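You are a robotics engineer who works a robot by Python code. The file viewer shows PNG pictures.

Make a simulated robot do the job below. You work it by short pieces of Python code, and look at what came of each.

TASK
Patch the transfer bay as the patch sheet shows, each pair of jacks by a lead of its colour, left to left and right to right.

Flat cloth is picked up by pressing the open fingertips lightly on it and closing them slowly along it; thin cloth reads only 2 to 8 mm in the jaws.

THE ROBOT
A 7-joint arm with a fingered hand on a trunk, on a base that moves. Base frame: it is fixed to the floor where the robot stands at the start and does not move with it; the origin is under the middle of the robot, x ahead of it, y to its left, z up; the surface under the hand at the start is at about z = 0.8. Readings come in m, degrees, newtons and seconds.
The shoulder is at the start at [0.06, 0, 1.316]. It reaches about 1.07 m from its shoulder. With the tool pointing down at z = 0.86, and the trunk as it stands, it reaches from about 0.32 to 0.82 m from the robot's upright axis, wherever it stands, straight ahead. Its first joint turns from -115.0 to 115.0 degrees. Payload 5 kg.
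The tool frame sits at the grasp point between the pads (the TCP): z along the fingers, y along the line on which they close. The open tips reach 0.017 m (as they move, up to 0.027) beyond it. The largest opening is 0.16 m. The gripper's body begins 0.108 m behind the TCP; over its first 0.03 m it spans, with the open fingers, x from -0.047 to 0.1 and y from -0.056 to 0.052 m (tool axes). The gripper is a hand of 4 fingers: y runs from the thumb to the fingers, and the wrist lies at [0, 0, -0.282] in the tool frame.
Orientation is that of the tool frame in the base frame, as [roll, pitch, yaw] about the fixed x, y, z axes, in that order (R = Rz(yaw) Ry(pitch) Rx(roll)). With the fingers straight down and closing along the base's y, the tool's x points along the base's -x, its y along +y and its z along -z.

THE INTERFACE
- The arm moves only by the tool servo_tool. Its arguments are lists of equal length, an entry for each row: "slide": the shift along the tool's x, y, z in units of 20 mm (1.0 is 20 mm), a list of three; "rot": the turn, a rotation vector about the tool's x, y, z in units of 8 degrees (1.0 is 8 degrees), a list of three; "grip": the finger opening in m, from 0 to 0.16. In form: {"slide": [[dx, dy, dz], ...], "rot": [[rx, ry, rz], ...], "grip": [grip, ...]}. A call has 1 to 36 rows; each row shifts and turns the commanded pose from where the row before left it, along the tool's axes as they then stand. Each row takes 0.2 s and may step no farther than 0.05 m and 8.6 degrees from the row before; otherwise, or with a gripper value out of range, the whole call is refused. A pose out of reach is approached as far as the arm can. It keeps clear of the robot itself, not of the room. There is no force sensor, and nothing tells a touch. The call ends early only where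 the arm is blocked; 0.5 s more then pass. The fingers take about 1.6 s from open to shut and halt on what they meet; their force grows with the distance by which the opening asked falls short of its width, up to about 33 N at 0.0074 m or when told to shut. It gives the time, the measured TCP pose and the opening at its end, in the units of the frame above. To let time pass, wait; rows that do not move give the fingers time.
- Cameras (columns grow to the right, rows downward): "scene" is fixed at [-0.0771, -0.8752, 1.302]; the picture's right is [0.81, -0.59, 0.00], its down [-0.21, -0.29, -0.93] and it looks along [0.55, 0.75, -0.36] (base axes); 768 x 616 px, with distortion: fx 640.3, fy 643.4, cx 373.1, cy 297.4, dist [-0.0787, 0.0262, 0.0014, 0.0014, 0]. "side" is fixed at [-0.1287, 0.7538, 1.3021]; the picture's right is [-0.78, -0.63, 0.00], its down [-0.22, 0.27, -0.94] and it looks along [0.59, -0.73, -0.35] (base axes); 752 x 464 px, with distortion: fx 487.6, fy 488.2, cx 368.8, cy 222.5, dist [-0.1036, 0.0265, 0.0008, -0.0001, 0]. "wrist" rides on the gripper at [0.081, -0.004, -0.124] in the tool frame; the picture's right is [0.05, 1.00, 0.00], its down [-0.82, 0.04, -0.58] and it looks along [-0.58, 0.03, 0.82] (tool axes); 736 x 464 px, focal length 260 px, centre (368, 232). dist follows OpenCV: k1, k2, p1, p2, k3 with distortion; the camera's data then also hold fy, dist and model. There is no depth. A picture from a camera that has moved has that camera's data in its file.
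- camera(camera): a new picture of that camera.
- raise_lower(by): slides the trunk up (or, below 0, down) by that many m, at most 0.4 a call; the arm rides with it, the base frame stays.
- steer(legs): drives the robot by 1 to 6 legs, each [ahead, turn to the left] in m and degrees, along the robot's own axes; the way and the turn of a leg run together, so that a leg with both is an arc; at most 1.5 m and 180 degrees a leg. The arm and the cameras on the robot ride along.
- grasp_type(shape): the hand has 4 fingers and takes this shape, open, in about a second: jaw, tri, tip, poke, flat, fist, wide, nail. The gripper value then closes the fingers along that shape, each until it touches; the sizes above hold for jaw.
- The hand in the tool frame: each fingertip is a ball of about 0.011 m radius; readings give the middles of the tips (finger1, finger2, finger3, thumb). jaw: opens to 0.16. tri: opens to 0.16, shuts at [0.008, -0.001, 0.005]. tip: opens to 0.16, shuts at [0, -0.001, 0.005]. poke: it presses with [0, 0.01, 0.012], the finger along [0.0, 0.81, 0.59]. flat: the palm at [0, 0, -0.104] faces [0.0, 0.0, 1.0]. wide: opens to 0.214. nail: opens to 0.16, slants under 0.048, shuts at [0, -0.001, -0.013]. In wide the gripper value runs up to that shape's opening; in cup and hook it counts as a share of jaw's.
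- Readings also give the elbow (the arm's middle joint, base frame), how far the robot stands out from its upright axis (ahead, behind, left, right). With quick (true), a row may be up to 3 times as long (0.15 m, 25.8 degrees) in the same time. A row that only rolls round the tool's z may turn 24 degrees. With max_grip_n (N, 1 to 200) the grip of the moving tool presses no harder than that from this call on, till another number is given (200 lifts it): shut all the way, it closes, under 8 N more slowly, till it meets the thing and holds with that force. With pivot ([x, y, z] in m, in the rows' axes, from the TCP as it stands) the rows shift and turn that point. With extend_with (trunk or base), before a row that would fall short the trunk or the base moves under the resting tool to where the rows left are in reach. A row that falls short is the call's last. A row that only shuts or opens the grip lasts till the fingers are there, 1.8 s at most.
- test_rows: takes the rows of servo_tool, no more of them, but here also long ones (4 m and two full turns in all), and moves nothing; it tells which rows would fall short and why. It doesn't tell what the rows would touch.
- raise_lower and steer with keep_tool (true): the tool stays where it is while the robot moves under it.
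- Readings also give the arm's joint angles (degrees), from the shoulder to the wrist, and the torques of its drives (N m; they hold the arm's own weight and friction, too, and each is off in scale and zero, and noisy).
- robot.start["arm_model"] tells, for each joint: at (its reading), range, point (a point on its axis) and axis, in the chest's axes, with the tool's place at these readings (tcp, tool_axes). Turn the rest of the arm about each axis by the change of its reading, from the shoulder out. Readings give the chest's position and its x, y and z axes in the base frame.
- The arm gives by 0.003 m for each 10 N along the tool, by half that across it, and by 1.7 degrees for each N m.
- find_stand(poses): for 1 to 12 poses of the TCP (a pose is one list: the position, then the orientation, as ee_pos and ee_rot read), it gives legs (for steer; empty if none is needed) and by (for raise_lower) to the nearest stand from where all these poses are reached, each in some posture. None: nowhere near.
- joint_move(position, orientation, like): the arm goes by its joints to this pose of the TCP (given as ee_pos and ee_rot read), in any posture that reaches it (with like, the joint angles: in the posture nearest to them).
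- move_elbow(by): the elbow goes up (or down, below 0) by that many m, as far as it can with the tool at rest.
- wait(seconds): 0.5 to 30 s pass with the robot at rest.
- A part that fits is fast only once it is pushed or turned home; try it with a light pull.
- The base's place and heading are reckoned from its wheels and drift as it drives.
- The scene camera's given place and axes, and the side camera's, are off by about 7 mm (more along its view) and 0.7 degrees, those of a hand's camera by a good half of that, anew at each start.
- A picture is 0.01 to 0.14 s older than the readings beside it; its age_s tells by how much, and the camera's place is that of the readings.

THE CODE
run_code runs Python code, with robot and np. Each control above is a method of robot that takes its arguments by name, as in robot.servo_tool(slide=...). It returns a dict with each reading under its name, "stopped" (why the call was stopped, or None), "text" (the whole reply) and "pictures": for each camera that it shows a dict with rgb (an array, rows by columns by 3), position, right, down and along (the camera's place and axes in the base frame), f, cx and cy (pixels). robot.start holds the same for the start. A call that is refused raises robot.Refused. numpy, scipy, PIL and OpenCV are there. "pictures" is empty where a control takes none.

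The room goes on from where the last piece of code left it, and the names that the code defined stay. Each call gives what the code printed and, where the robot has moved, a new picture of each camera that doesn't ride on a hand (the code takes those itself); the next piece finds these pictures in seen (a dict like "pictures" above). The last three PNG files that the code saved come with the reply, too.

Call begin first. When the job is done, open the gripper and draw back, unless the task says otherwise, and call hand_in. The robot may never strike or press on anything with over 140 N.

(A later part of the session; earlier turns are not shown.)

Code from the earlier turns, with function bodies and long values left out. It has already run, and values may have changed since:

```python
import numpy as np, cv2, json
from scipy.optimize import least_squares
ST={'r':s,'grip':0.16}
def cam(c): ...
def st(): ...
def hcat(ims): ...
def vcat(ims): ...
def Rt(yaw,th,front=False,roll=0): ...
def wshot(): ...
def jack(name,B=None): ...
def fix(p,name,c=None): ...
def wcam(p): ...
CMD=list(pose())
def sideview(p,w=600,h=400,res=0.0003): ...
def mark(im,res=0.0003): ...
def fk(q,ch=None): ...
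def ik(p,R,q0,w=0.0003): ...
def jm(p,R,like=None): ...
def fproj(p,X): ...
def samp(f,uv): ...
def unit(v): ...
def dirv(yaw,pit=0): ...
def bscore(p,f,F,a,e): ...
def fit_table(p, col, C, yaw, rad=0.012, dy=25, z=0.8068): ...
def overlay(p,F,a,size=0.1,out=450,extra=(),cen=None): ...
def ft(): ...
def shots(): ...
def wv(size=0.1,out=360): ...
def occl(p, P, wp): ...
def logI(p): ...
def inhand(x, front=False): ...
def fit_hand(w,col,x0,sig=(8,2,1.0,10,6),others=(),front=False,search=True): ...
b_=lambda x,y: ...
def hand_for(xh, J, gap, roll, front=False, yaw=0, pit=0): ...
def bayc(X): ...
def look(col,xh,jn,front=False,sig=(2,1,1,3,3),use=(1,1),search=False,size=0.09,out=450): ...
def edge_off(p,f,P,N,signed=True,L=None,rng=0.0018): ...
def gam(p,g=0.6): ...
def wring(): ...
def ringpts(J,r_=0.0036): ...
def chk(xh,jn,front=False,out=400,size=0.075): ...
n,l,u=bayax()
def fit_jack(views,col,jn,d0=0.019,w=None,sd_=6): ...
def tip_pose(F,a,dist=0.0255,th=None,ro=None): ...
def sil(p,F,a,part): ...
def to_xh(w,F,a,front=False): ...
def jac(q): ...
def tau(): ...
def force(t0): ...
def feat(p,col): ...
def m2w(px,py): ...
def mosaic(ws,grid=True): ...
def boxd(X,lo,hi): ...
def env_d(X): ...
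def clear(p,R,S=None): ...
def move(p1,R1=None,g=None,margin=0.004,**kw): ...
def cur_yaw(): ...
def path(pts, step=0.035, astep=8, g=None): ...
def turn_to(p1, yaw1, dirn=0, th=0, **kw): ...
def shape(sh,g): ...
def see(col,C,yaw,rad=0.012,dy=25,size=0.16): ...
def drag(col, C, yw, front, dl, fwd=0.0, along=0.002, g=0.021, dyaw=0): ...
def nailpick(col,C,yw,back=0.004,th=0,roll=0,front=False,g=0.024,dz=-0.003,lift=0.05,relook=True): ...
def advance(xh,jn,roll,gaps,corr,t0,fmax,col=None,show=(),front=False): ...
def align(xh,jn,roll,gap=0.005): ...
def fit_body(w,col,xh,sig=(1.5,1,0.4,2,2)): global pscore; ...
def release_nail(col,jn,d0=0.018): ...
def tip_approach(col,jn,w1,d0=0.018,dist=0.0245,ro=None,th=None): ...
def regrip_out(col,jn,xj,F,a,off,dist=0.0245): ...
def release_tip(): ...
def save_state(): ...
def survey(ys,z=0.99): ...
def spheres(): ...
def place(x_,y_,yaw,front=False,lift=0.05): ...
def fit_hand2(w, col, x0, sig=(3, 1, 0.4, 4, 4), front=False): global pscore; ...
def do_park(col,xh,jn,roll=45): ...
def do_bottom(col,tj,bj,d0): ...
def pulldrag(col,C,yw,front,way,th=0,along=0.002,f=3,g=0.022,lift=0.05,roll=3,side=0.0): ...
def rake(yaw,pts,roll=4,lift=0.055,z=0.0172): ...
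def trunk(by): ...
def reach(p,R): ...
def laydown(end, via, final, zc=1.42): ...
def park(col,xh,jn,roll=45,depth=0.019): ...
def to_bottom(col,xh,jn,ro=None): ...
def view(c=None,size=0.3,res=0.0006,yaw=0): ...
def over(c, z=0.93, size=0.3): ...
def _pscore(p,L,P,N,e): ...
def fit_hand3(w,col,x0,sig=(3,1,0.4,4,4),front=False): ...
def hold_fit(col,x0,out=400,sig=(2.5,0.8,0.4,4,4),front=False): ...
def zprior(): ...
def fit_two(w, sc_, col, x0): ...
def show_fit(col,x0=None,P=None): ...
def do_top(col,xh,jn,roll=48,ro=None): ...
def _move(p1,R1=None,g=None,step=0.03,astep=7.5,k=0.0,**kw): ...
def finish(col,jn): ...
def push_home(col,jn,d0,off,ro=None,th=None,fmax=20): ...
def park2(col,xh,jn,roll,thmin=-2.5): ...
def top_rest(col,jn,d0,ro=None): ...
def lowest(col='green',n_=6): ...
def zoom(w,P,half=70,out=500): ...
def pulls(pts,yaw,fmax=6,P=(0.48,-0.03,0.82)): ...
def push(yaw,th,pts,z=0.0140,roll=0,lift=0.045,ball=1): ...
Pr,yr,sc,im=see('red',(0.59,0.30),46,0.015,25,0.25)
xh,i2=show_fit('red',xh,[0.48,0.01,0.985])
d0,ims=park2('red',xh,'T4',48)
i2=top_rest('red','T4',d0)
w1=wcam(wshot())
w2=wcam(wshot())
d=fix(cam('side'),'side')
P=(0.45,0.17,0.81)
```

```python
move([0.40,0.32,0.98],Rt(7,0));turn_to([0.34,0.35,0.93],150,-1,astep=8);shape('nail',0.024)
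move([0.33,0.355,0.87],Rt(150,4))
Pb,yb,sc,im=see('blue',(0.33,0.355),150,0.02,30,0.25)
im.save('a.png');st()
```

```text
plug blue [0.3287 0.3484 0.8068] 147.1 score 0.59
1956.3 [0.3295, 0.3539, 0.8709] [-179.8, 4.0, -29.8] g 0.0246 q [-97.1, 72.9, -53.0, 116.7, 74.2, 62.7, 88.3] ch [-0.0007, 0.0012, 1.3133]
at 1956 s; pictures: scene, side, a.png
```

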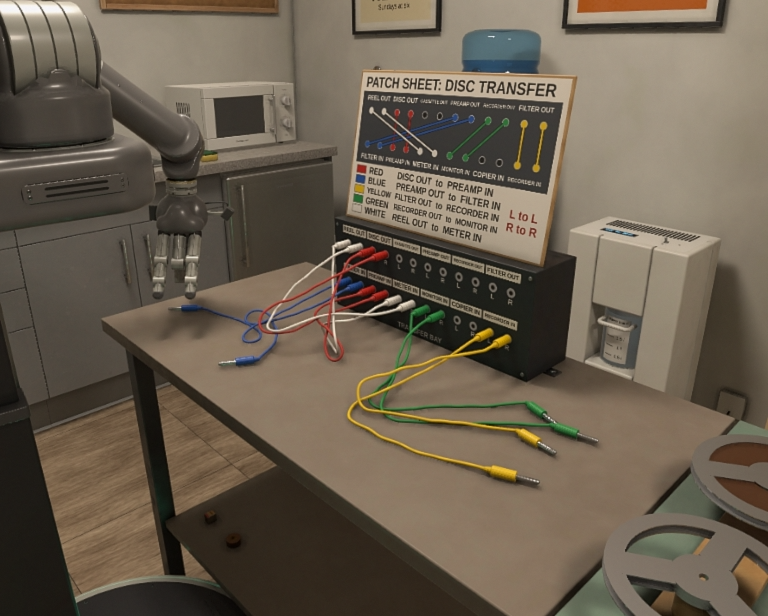

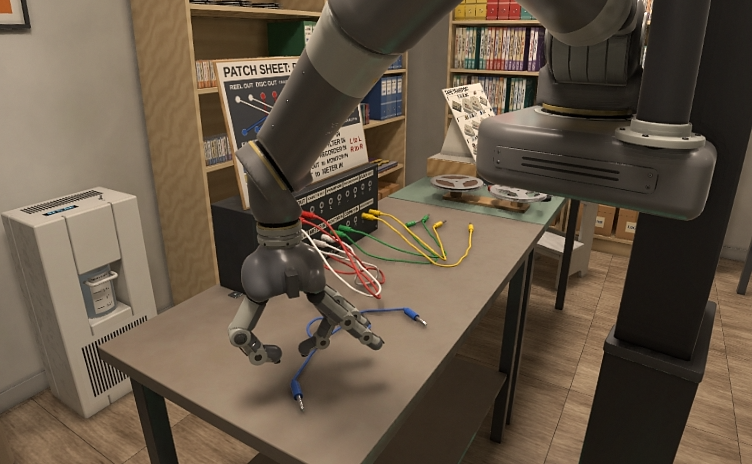

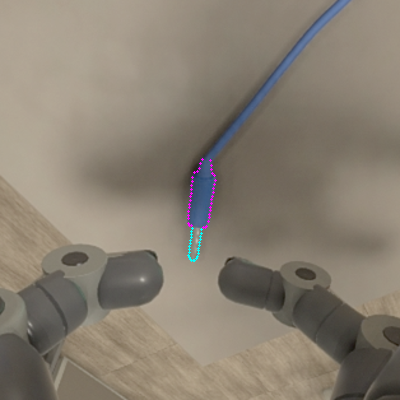

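```python
xh,ims=nailpick('blue',Pb,yb,th=5,roll=0.5,lift=0.04)
hcat(ims).save('b.png')
B1r=jack('B1')-n*0.039
ims=[]
for p in [(0.305,0.36,0.87),(0.28,0.375,0.885),(0.26,0.39,0.895)]:
    ims+=pulls([p],145,P=(0.42,0.2,0.85));print(np.linalg.norm(CMD[0]-dirv(145)*0.018-B1r).round(3))
hcat(ims).save('a.png');st()
```

```text
plug blue [0.3303 0.3495 0.8068] 146.9 score 0.61
down z 0.799 [ 0.1 -1.3  2. ] [0.5 0.8 3.6] [0.8131 0.8109 0.8155 0.8135]
shut 0.0132
lift 0.0079
t 1962.4 w 0.0064 [ -0.2  13.  -12.2] [ -0.1 -16.9 -14.4] idle [29.8 94.9  3.9] [-30.1  96.9   4.1]
in hand [20.9 -1.4 -7.3  5.7 -0.5] 34.8 w 0.0064
[0.305 0.36  0.87 ] F [-0.2 -0.3  1. ] w 0.0064
0.319
[0.28  0.375 0.885] F [ 0.2 -0.5  2.9] w 0.0064
0.348
[0.26  0.39  0.895] F [ 0.2 -0.8  1.6] w 0.0064
0.374
1966.5 [0.2592, 0.3879, 0.8958] [-179.8, 3.1, -35.0] g 0.0064 q [-97.8, 58.4, -40.9, 120.4, 68.8, 43.6, 110.1] ch [0.001, -0.0003, 1.3167]
at 1967 s; pictures: scene, side, b.png, a.png
```

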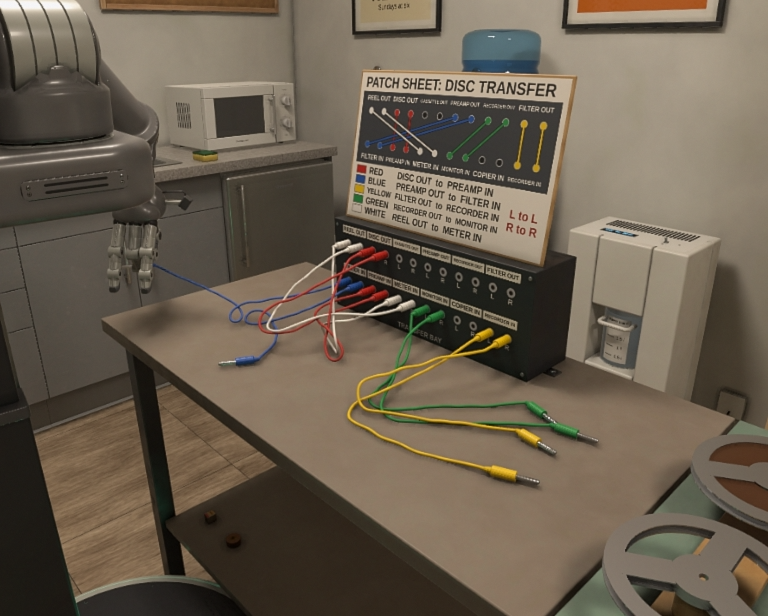

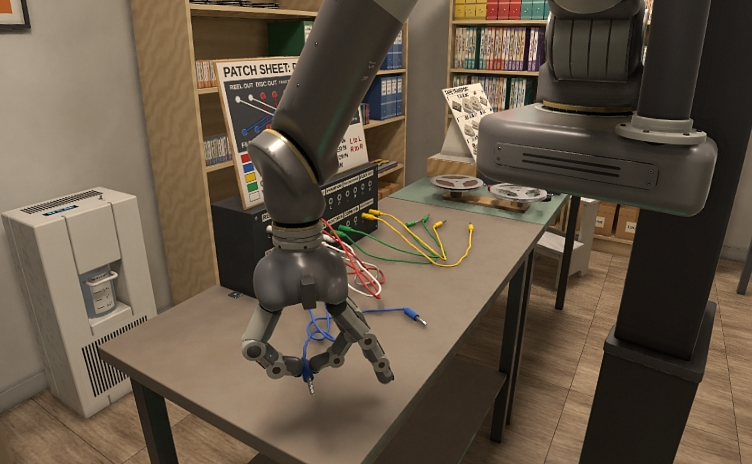

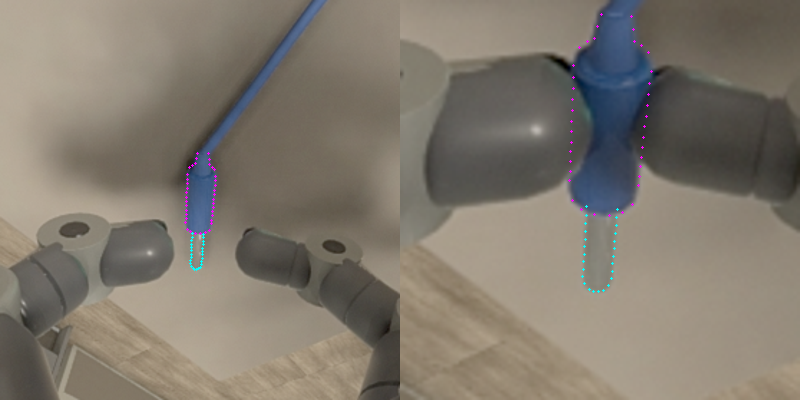

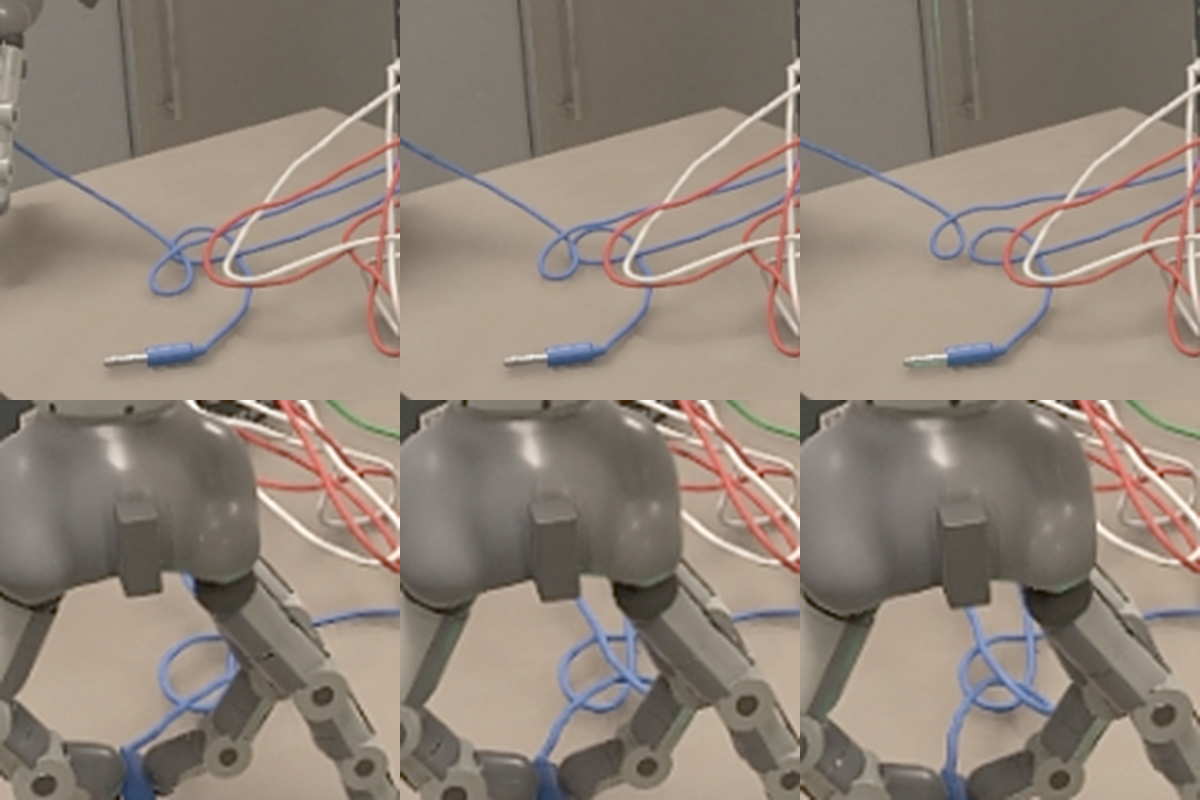

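```python
ims=[]
for p,y_ in [((0.33,0.33,0.98),160),((0.38,0.28,1.08),200),((0.40,0.25,1.11),255),((0.41,0.22,1.11),310)]:
    move(p,Rt(y_,0),step=0.012,astep=6);s=fix(cam('scene'),'scene');d=fix(cam('side'),'side');P=(0.45,0.18,0.92)
    ims.append(vcat([zoom(s,P,100,400),zoom(d,P,110,400)]));print(np.linalg.norm(CMD[0]-dirv(y_)*0.018-B1r).round(3),ST['r']['grip_width'])
hcat(ims).save('a.png');st()
```

```text
0.304 0.0064
0.307 0.0065
0.317 0.0065
0.31 0.0065
1976.7 [0.4102, 0.2187, 1.1108] [-179.9, -0.2, 130.3] g 0.0065 q [-58.8, 17.8, -29.6, 126.9, 2.5, 44.7, -32.7] ch [-0.0008, -0.0003, 1.3185]
at 1977 s; pictures: scene, side, a.png
```

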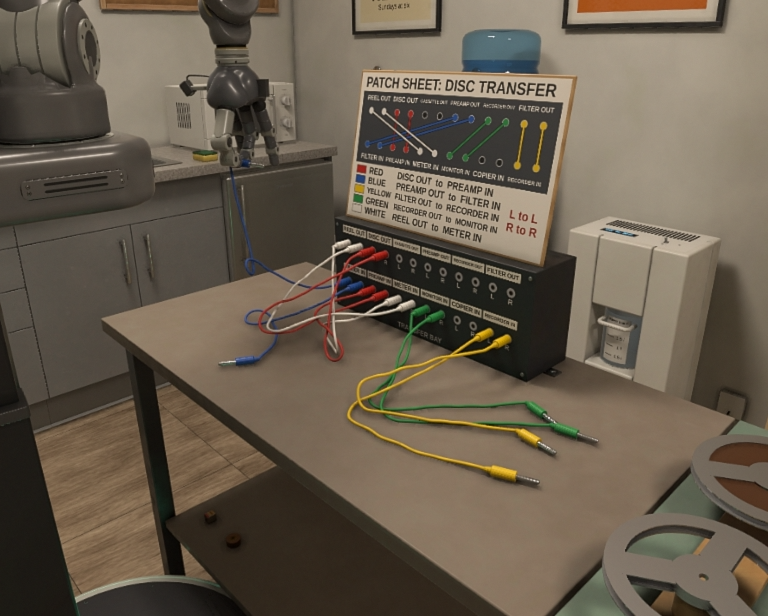

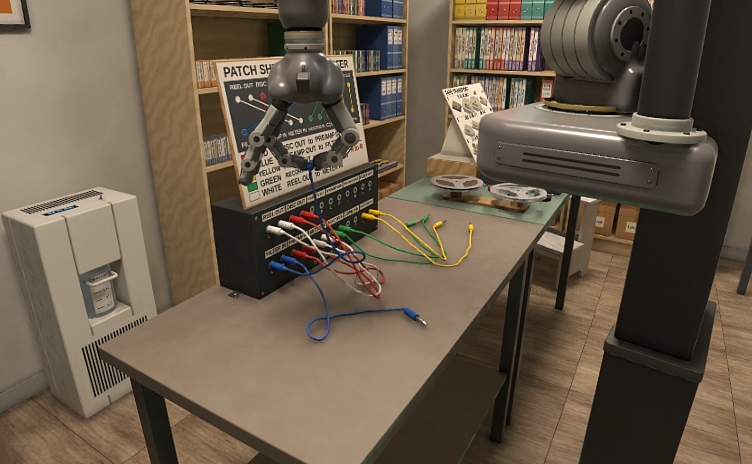

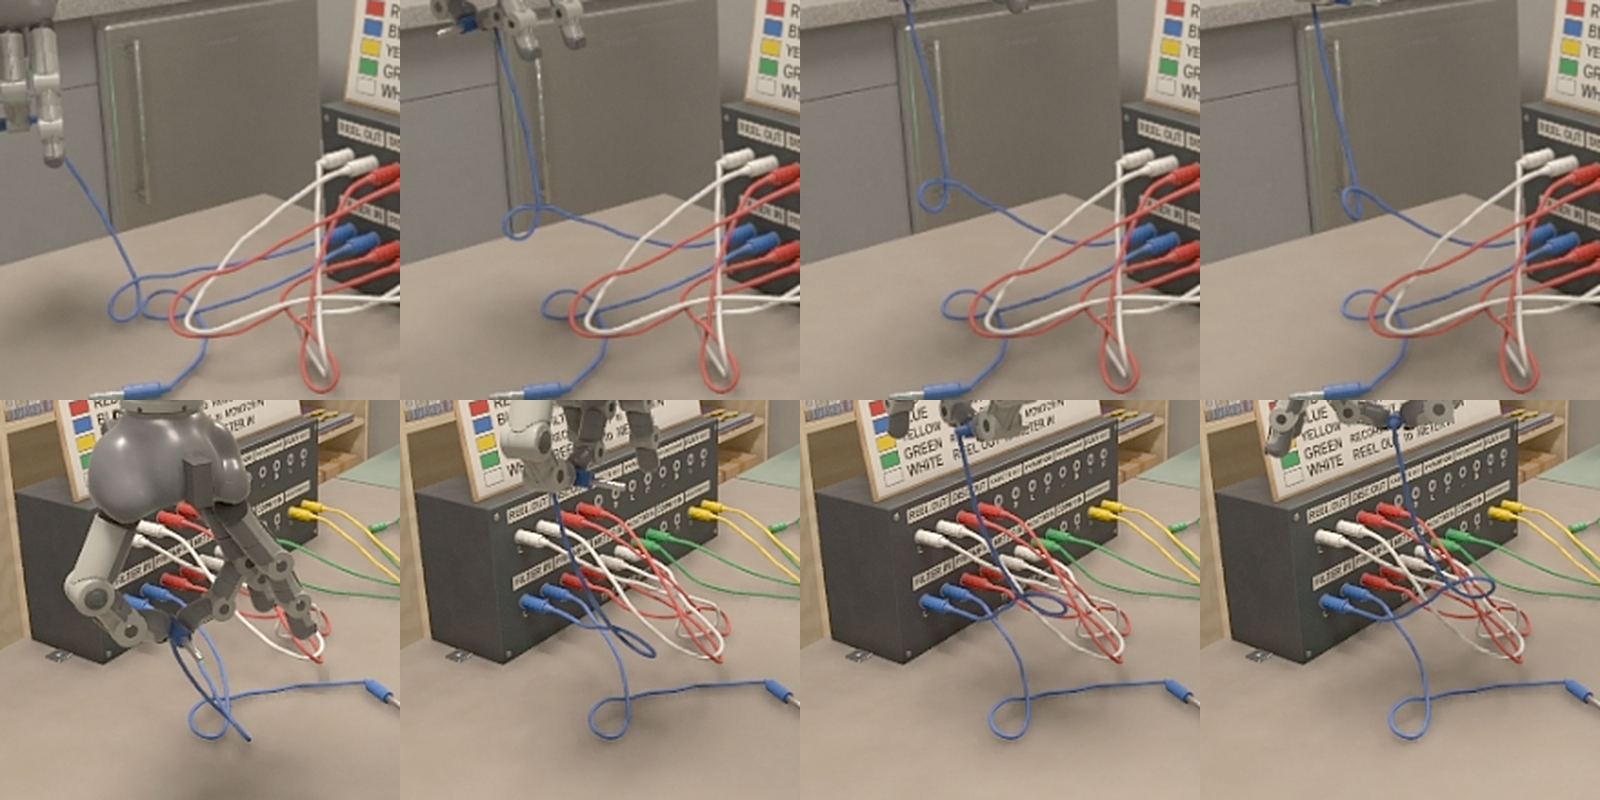

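```python
for p,y_ in [((0.40,0.26,1.08),250),((0.37,0.32,1.0),190),((0.33,0.39,0.92),130)]: move(p,Rt(y_,0),step=0.015,astep=7)
ims=[];dv=unit(np.array([-0.63,0.76,0.12]))
for L_ in (0.375,0.395,0.41,0.425):
    p=B1r+dv*L_+dirv(130)*0.018;t0=tau();move(p,Rt(130,0),step=0.006);print(L_,force(t0).round(1),ST['r']['grip_width'])
    s=fix(cam('scene'),'scene');ims.append(zoom(s,(0.43,0.28,0.88),110,400))
hcat(ims).save('a.png');st()
```

```text
0.375 [ 0.2 -0.1 -4.9] 0.0059
0.395 [0.1 0.1 0.7] 0.0059
0.41 [-0.1 -0.7  0.5] 0.0059
0.425 [ 0.4  0.6 -2.2] 0.0059
1989.0 [0.283, 0.4832, 0.9162] [-179.7, 0.0, -50.0] g 0.0059 q [-104.0, 66.8, -50.8, 103.5, 55.9, 56.9, 140.9] ch [0.0001, 0.0008, 1.3168]
at 1989 s; pictures: scene, side, a.png
```

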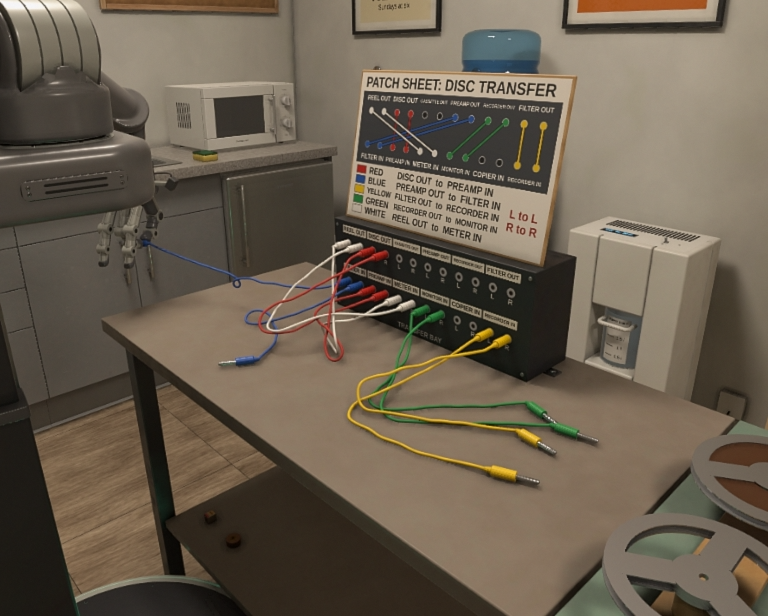

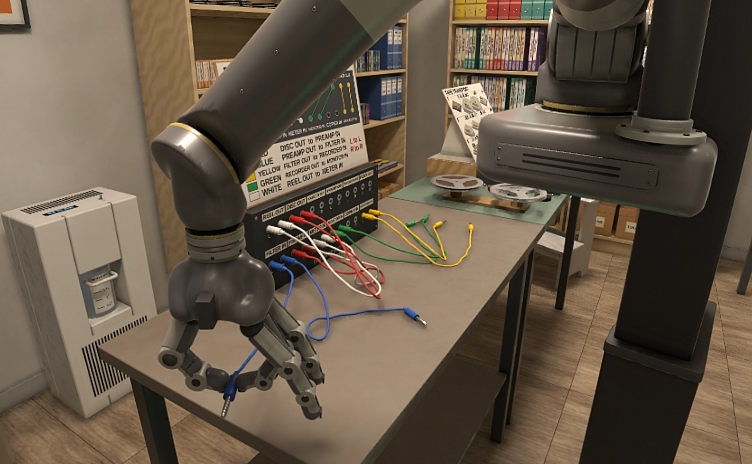

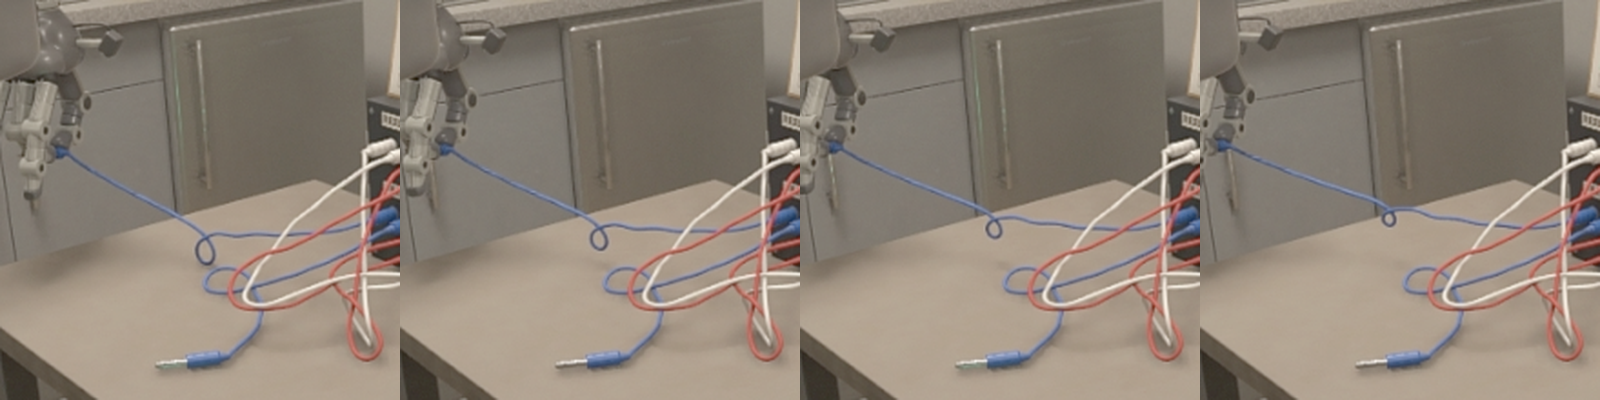

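```python
for p,y_ in [((0.33,0.39,0.95),135),((0.37,0.32,1.02),190),((0.41,0.24,1.06),255),((0.45,0.14,1.06),320),((0.48,0.06,1.04),350)]: move(p,Rt(y_,0),step=0.015,astep=7)
def elbow_right(P,R,q3t=40):
    while True:
        q=np.array(ST['r']['joint angles'],float)
        if q[2]>q3t-6:break
        q0=q.copy();d_=min(20,q3t-q[2]);q0[2]+=d_;q0[0]+=d_*0.8;q0[4]-=d_;q0[6]+=d_*0.6
        q1,e=ik(P,R,q0);assert e<1e-3;jm(P,R,q1)
        if abs(ST['r']['joint angles'][2]-q[2])<2:break
st();elbow_right(CMD[0].copy(),CMD[1].copy(),30);ft()
move([0.50,-0.04,1.0],Rt(-20,0),step=0.012)
xh,ims=show_fit('blue',xh,[0.50,-0.06,0.985]);move([0.52,-0.07,0.985],Rt(7,0),step=0.015);ft()
hcat(ims).save('a.png');st()
```

```text
2000.5 [0.4804, 0.0558, 1.0392] [-180.0, -0.2, 170.2] g 0.0059 q [-15.4, 26.0, -8.6, 126.0, -0.5, 33.3, -88.0] ch [0.0001, 0.0001, 1.3184]
jm [ 0.7 -1.3 -1.1] [-0.0812  0.1158  0.1001] [1.5, 26.1, 10.8, 125.9, -18.6, 33.4, -71.5]
jm [ 1.2 -0.5  1. ] [0.1157 0.0813 0.1999] [17.0, 28.8, 28.2, 126.0, -35.4, 35.7, -58.1]
t 2003.6 w 0.0059 [  0.3  11.5 -11.5] [ -0.1 -16.9 -14.4] idle [30.1 94.3  5.2] [-30.   95.1   4.2]
wrist [21.4 -1.6 -6.6  3.5 -0.3] 36 both [20.5 -1.7 -6.6  2.7 -0.3] 53 w 0.0059
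t 2008.9 w 0.0059 [  0.3  11.5 -11.5] [ -0.1 -16.9 -14.4] idle [30.1 94.3  5.2] [-30.   95.1   4.2]
2008.9 [0.5202, -0.071, 0.9851] [-179.8, 0.0, -173.1] g 0.0059 q [31.1, 40.0, 26.0, 118.2, -44.0, 34.2, -84.7] ch [-0.0001, 0.0004, 1.3192]
at 2009 s; pictures: scene, side, a.png
```

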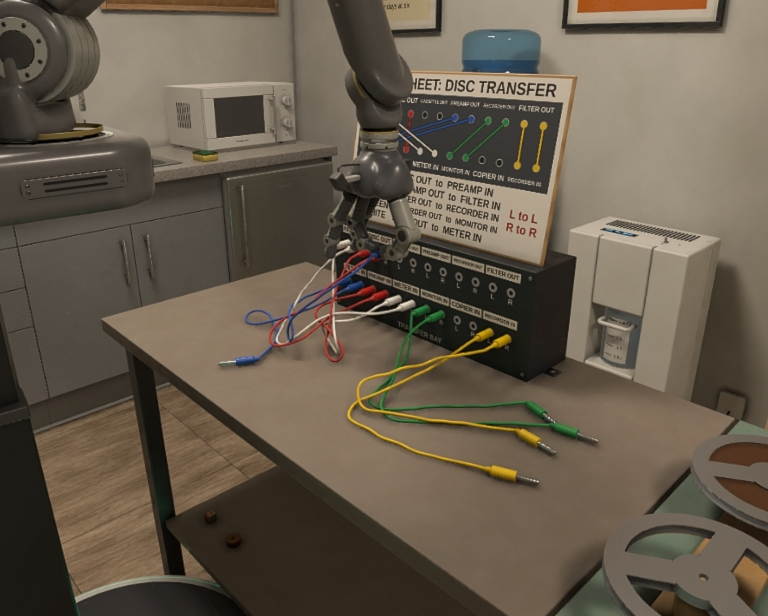

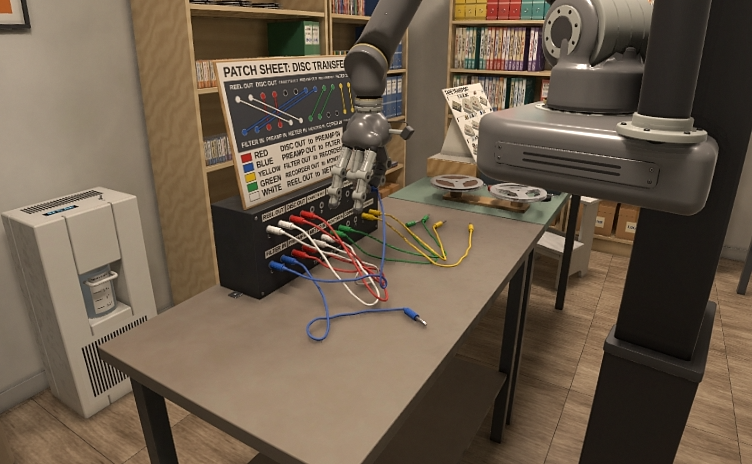

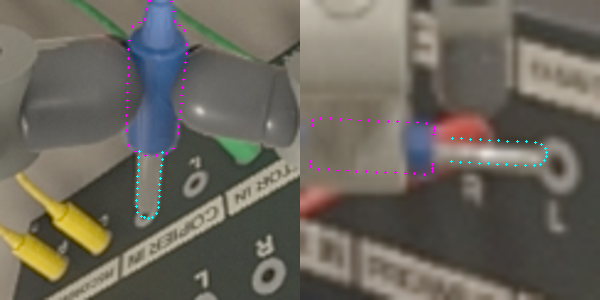

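```python
d0,ims=park2('blue',xh,'T7',48);print(d0)
hcat(ims).save('a.png');st()
i2=top_rest('blue','T7',d0)
hcat(i2).save('b.png')
```

```text
nr 4 tip [-5.4 -0.7 -0.7] dir [-0.  -0.1] err [-0.  -0.7 -1.6] w 0.006 [1.29, -26.42, 11.36, -1.38, 1.3, 1.09, 0.07]
1: tip [-0.2  0.6  0. ] F [ 0.  0. -0.] | 4: tip [ 3.6 -0.1  0. ] F [-0. -0. -1.] | 7: tip [6.2 0.5 0.3] F [ 0.  0. -0.] | 10: tip [9.8 0.6 0.7] F [-0. -0. -0.] | 15: tip [13.8  0.2 -0.6] F [-3.  0. -1.] | 20: tip [18.   0.6  0.8] F [-5.  0. -0.]
0.01795686412389953
2017.9 [0.5983, -0.0601, 0.9421] [132.0, 2.0, -175.0] g 0.0058 q [56.9, 79.3, 48.0, 81.7, -29.2, 68.9, -137.4] ch [-0.0009, -0.0004, 1.3179]
parked [18.7 -0.3 -1. ] 44 off [-0.3  0.5 -1. ] 4
26: [-50.3  -1.4  -0.8] F [-9.  0. -1.] w 4.8 | 32: [-43.9  -0.5  -0.3] F [-11.  -1.   2.] w 4.2 | 37: [-39.1  -1.2  -0.3] F [-11.   0.  -1.] w 5.1 | 40: [-38.7  -1.2  -0.4] F [-18.  -1.   3.] w 5.0 | 42: [-38.3  -1.3   0.4] F [-21.  -1.  -1.] w 6.0
HOME? T7 [29.4 -0.5 -0.4] 17
2042.1 [0.5498, -0.0918, 1.0141] [169.0, 24.7, -177.8] g 0.0203 q [54.7, 38.8, 36.5, 128.7, -0.7, 2.6, -123.2] ch [0.0005, 0.0004, 1.3182]
at 2042 s; pictures: scene, side, a.png, b.png
```

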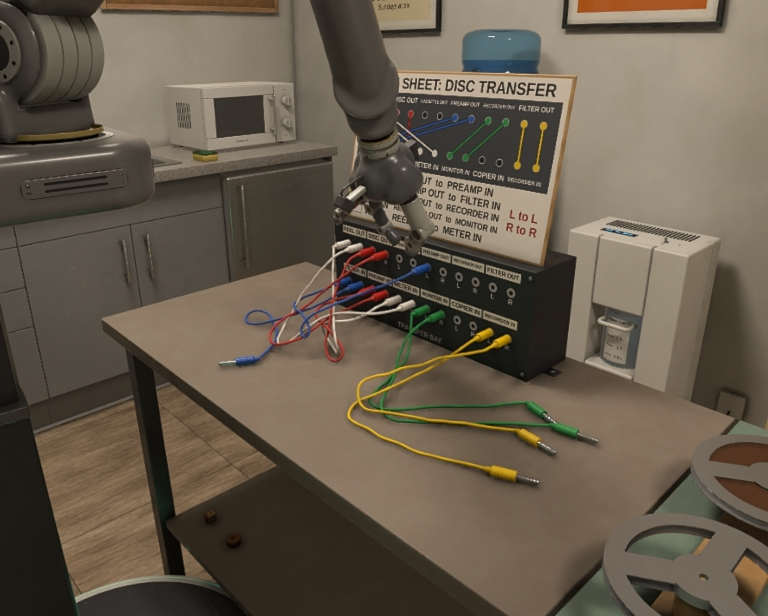

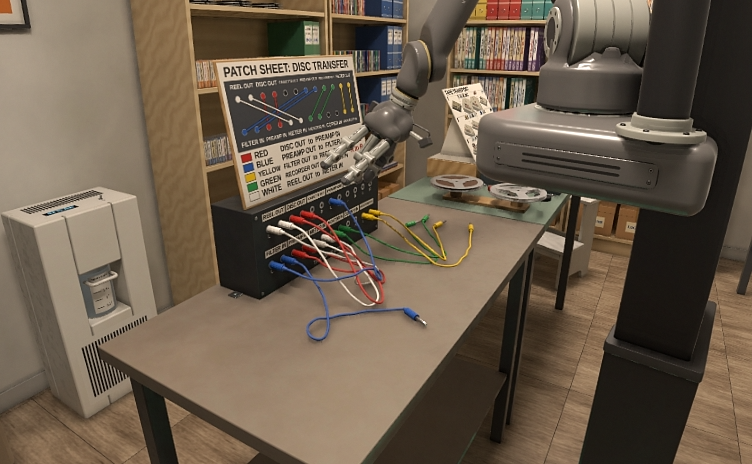

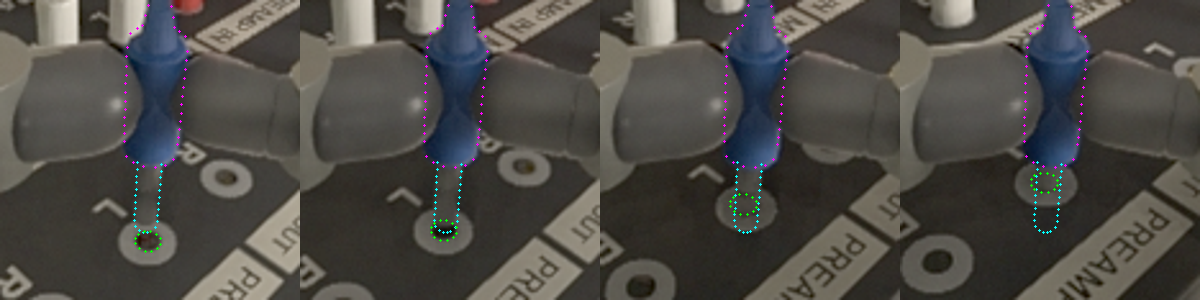

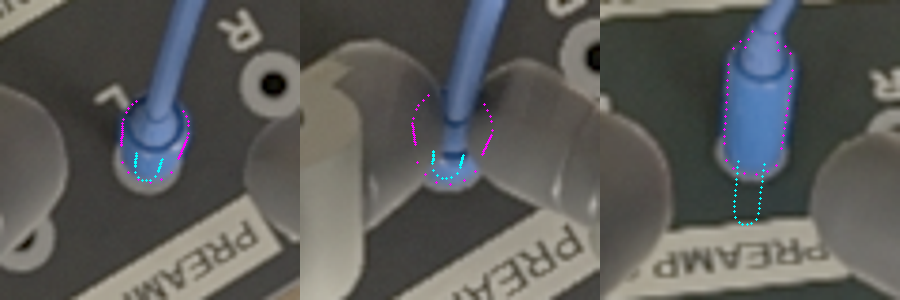

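```python
move([0.47,-0.07,1.03],Rt(7,0));move([0.43,-0.03,1.0],Rt(7,0))
turn_to([0.42,-0.02,0.985],165,-1,astep=8)
move([0.335,0.03,0.92],Rt(163,17),step=0.02);shape('nail',0.024)
move([0.32,0.05,0.865],Rt(162,12),step=0.02)
Pb,yb,sc,im=see('blue',(0.318,0.056),162,0.015,25,0.25);im.save('b.png');assert sc>0.4
xh,ims=nailpick('blue',Pb,yb,th=7,roll=1.0,lift=0.035)
hcat(ims).save('a.png');st()
```

```text
plug blue [0.3164 0.0543 0.8068] 160.5 score 0.58
plug blue [0.3163 0.0539 0.8068] 160.0 score 0.59
down z 0.7986 [-0.3  1.6  1.6] [-0.8  1.1  3.2] [0.8115 0.8117 0.8192 0.8133]
shut 0.0134
lift 0.0093
t 2063.9 w 0.0072 [ -0.6  12.8 -11.8] [  0.1 -17.6 -14.9] idle [ 30.2 113.2  -5.6] [-30.5 112.9  -5.5]
in hand [20.4 -1.4 -7.3  9.9 -0.3] 38.9 w 0.0072
2063.9 [0.3188, 0.0506, 0.8344] [179.3, 6.7, -20.0] g 0.0072 q [-32.4, 59.1, -20.8, 137.0, 103.4, 26.5, 10.8] ch [-0.0005, -0.0012, 1.3191]
at 2064 s; pictures: scene, side, b.png, a.png
```

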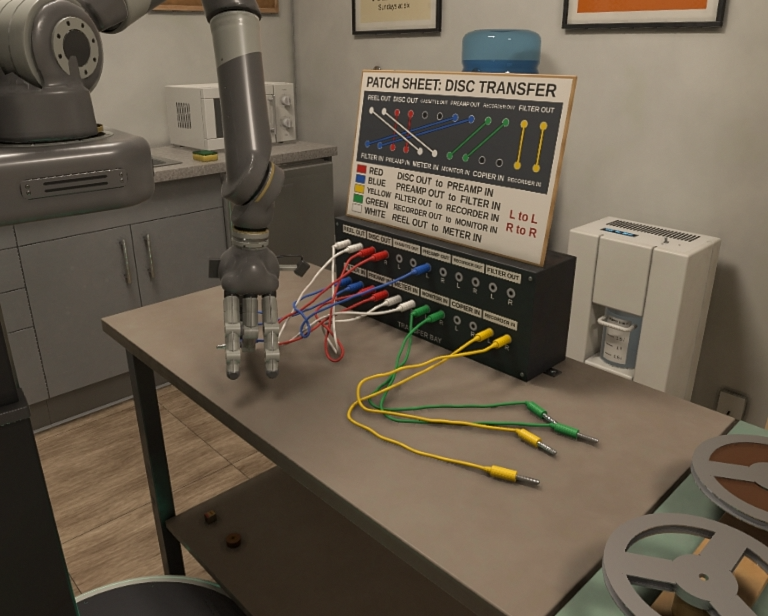

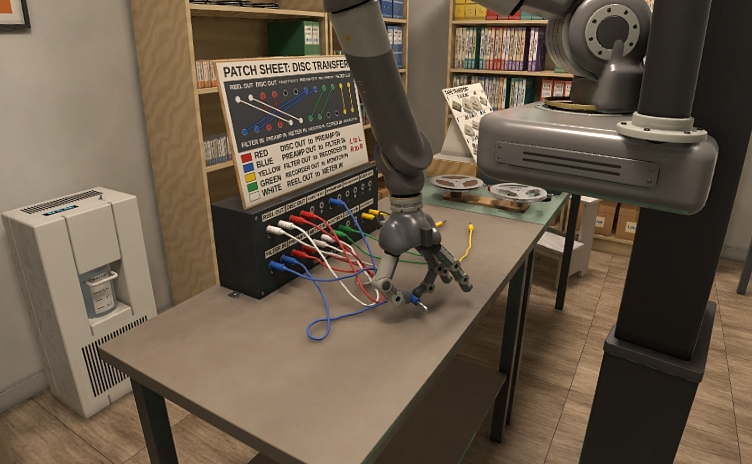

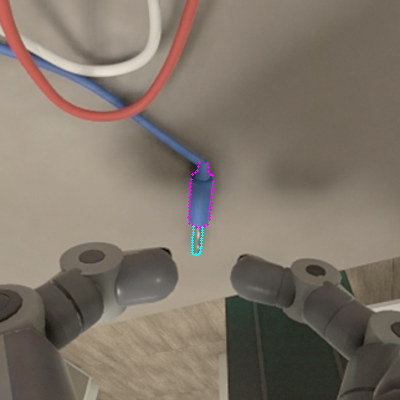

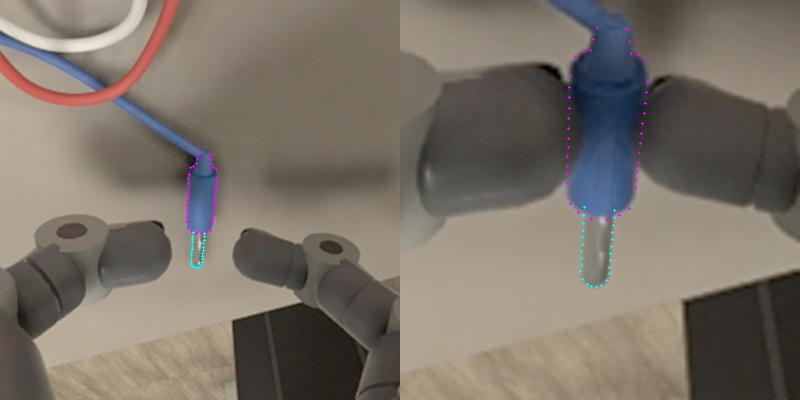

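```python
B2r=jack('B2')-n*0.039
move([0.30,0.13,0.845],Rt(160,9),step=0.012);move([0.30,0.24,0.865],Rt(155,4),step=0.012);move([0.31,0.31,0.89],Rt(142,0),step=0.012)
ims=[];dv=unit(np.array([-0.72,0.68,0.12]))
for L_ in (0.35,0.38,0.40,0.415):
    p=B2r+dv*L_+dirv(137)*0.018;t0=tau();move(p,Rt(137,0),step=0.006);print(L_,force(t0).round(1),ST['r']['grip_width'])
    s=fix(cam('scene'),'scene');ims.append(zoom(s,(0.43,0.24,0.88),110,400))
hcat(ims).save('a.png');st()
```

```text
0.35 [-0.2 -0.5 -2.7] 0.0073
0.38 [ 0.4  0.7 -3.6] 0.0073
0.4 [ 0.1  0.1 -0.2] 0.0073
0.415 [-0.1 -1.   0.3] 0.0073
2076.4 [0.2567, 0.4081, 0.9145] [179.8, -0.2, -42.8] g 0.0073 q [-39.9, 50.0, 27.3, 118.1, 133.0, -29.5, 70.2] ch [-0.0004, 0.0015, 1.3203]
at 2076 s; pictures: scene, side, a.png
```

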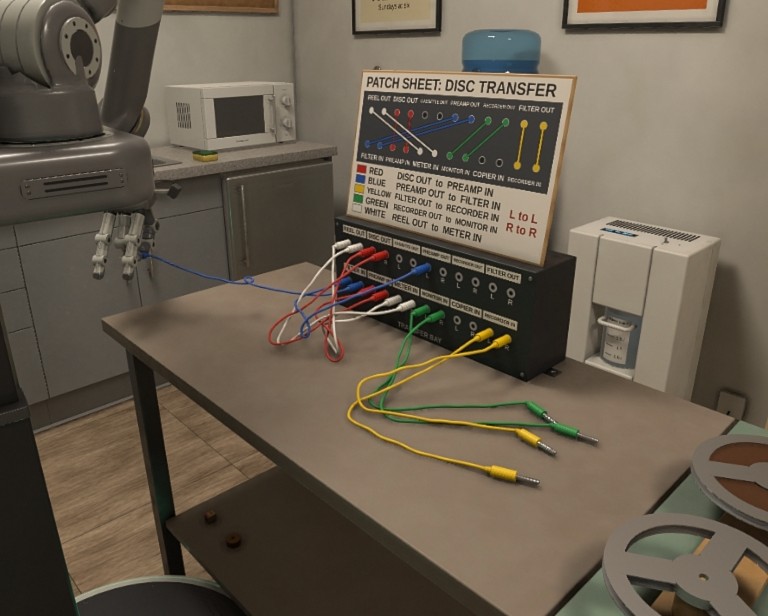

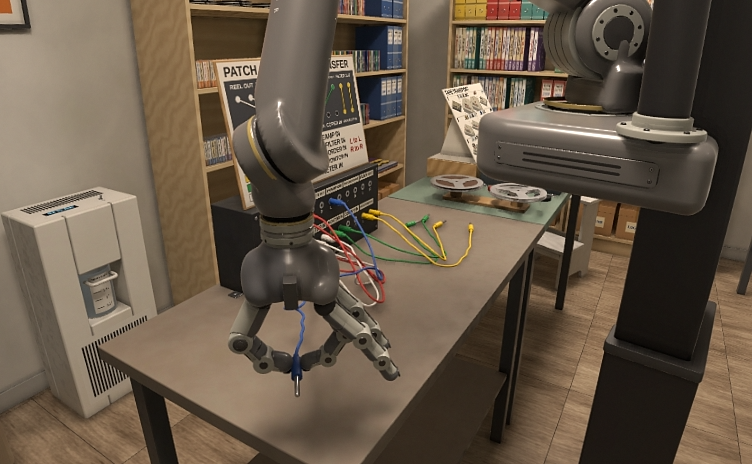

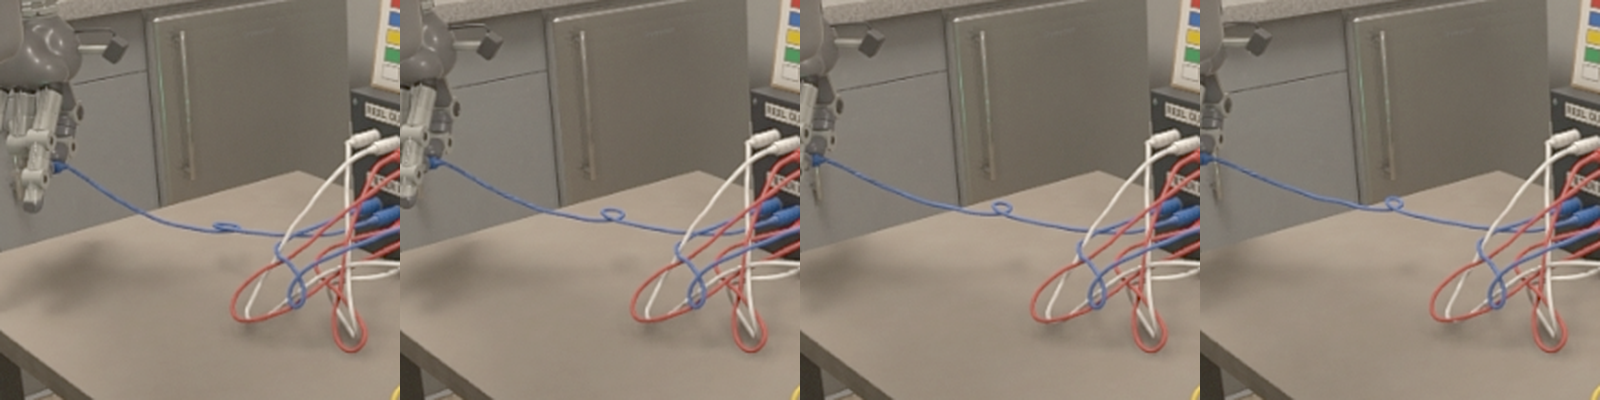

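```python
for p,y_ in [((0.31,0.35,0.95),145),((0.36,0.29,1.02),190),((0.41,0.22,1.06),255),((0.45,0.12,1.06),320),((0.48,0.04,1.04),345)]:
    move(p,Rt(y_,0),step=0.015,astep=7);st()
```

```text
2078.0 [0.3076, 0.3498, 0.9501] [-179.7, -0.1, -35.0] g 0.0073 q [-25.6, 44.6, 32.3, 123.9, 132.6, -31.4, 55.1] ch [-0.0004, 0.0012, 1.3203]
2080.0 [0.3593, 0.2894, 1.0197] [-179.8, -0.1, 10.2] g 0.0073 q [1.9, 41.6, 52.6, 127.5, 135.1, -45.4, 3.7] ch [-0.0004, 0.0013, 1.3203]
2082.4 [0.4105, 0.2199, 1.06] [-179.8, 0.3, 75.0] g 0.0076 q [26.9, 50.2, 71.5, 127.8, 133.5, -63.7, -62.2] ch [-0.0003, 0.0014, 1.3203]
2084.9 [0.4484, 0.1191, 1.0599] [179.9, 0.1, 140.0] g 0.0076 q [47.3, 66.4, 82.5, 129.0, 128.1, -82.8, -128.5] ch [-0.0001, 0.0005, 1.3177]
2086.8 [0.4786, 0.0402, 1.0416] [180.0, 0.0, 165.0] g 0.0076 q [57.9, 75.4, 83.6, 126.6, 125.1, -90.9, -161.2] ch [-0.0002, 0.0003, 1.3177]
at 2087 s; pictures: scene, side
```

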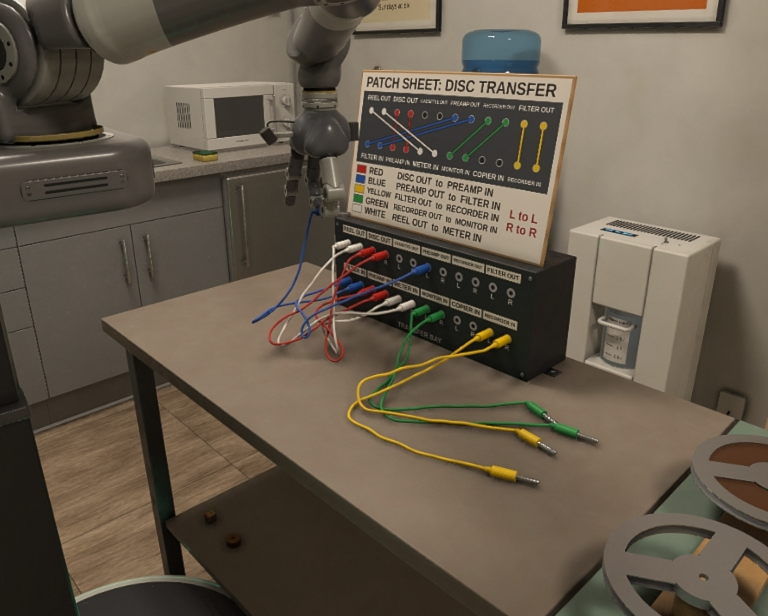

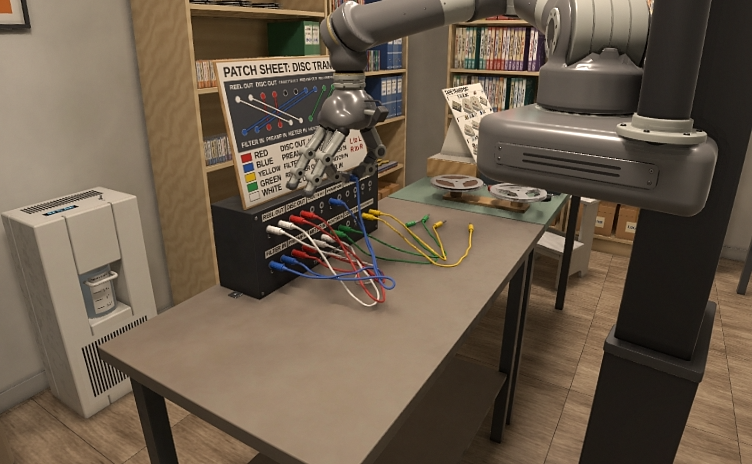

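```python
Pk=np.array([0.46,0.08,1.06])
move(Pk,Rt(262,0),step=0.012,astep=7);st()
qa=np.array(ST['r']['joint angles'],float)
qb,e=ik(Pk,Rt(262,0),[10,28,28,126,145,-36,-148]);print(qb.round(0),e)
qc,e=ik(Pk,Rt(262,0),[10,28,28,126,-35,36,32]);print(qc.round(0),e)
def holdpos(q,P):
    q=q.copy()
    def g(v):
        qq=q.copy();qq[[0,1,3]]=v;return fk(qq)[0]-P
    o=least_squares(g,q[[0,1,3]]);q[[0,1,3]]=o.x;return q
seq=[]
for t in np.linspace(0,1,5)[1:]:
    q_,e=ik(Pk,Rt(262,0),qa+(qb-qa)*t);seq.append(q_)
for t in np.linspace(0,1,11)[1:]: seq.append(holdpos(qb+(qc-qb)*t,Pk))
for q_ in seq:
    P_,R_,_=fk(q_);print(q_.round(0),P_.round(3),'tilt',np.degrees(np.arccos(-R_[2,2])).round(0),'clear',np.round(clear(P_,R_,spheres())[0],3))
```

```text
2089.7 [0.4596, 0.0794, 1.0605] [-179.9, 0.2, 82.3] g 0.0076 q [50.4, 55.0, 75.8, 128.8, 131.2, -69.4, -85.5] ch [0.001, -0.0002, 1.3179]
[  19.   25.   33.  129.  164.  -38. -128.] 2.7200012881920154e-05
[ 15.  24.  29. 129. -32.  37.  30.] 9.419626040866819e-06
code153:17: RuntimeWarning: invalid value encountered in arccos
  P_,R_,_=fk(q_);print(q_.round(0),P_.round(3),'tilt',np.degrees(np.arccos(-R_[2,2])).round(0),'clear',np.round(clear(P_,R_,spheres())[0],3))
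[ 46.  44.  68. 129. 136. -57. -95.] [0.46 0.08 1.06] tilt nan clear 0.061
[  38.   35.   57.  129.  145.  -47. -107.] [0.46 0.08 1.06] tilt nan clear 0.061
[  29.   29.   45.  129.  155.  -41. -118.] [0.46 0.08 1.06] tilt nan clear 0.061
[  19.   25.   34.  129.  164.  -38. -128.] [0.46 0.08 1.06] tilt nan clear 0.061
[  15.   22.   33.  135.  144.  -30. -112.] [0.46 0.08 1.06] tilt 9.0 clear 0.066
[ 14.  20.  32. 140. 125. -23. -97.] [0.46 0.08 1.06] tilt 15.0 clear 0.071
[ 16.  18.  32. 143. 105. -15. -81.] [0.46 0.08 1.06] tilt 18.0 clear 0.075
[ 20.  18.  32. 145.  86.  -8. -65.] [0.46 0.08 1.06] tilt 20.0 clear 0.077
[ 24.  18.  31. 145.  66.  -0. -49.] [0.46 0.08 1.06] tilt 21.0 clear 0.077
[ 27.  19.  31. 143.  47.   7. -33.] [0.46 0.08 1.06] tilt 22.0 clear 0.074
[ 28.  21.  30. 140.  27.  14. -18.] [0.46 0.08 1.06] tilt 20.0 clear 0.07
[ 27.  22.  30. 136.   8.  22.  -2.] [0.46 0.08 1.06] tilt 16.0 clear 0.066
[ 22.  23.  29. 132. -12.  29.  14.] [0.46 0.08 1.06] tilt 10.0 clear 0.063
[ 15.  24.  29. 129. -32.  37.  30.] [0.46 0.08 1.06] tilt nan clear 0.061
at 2090 s; pictures: scene, side
```

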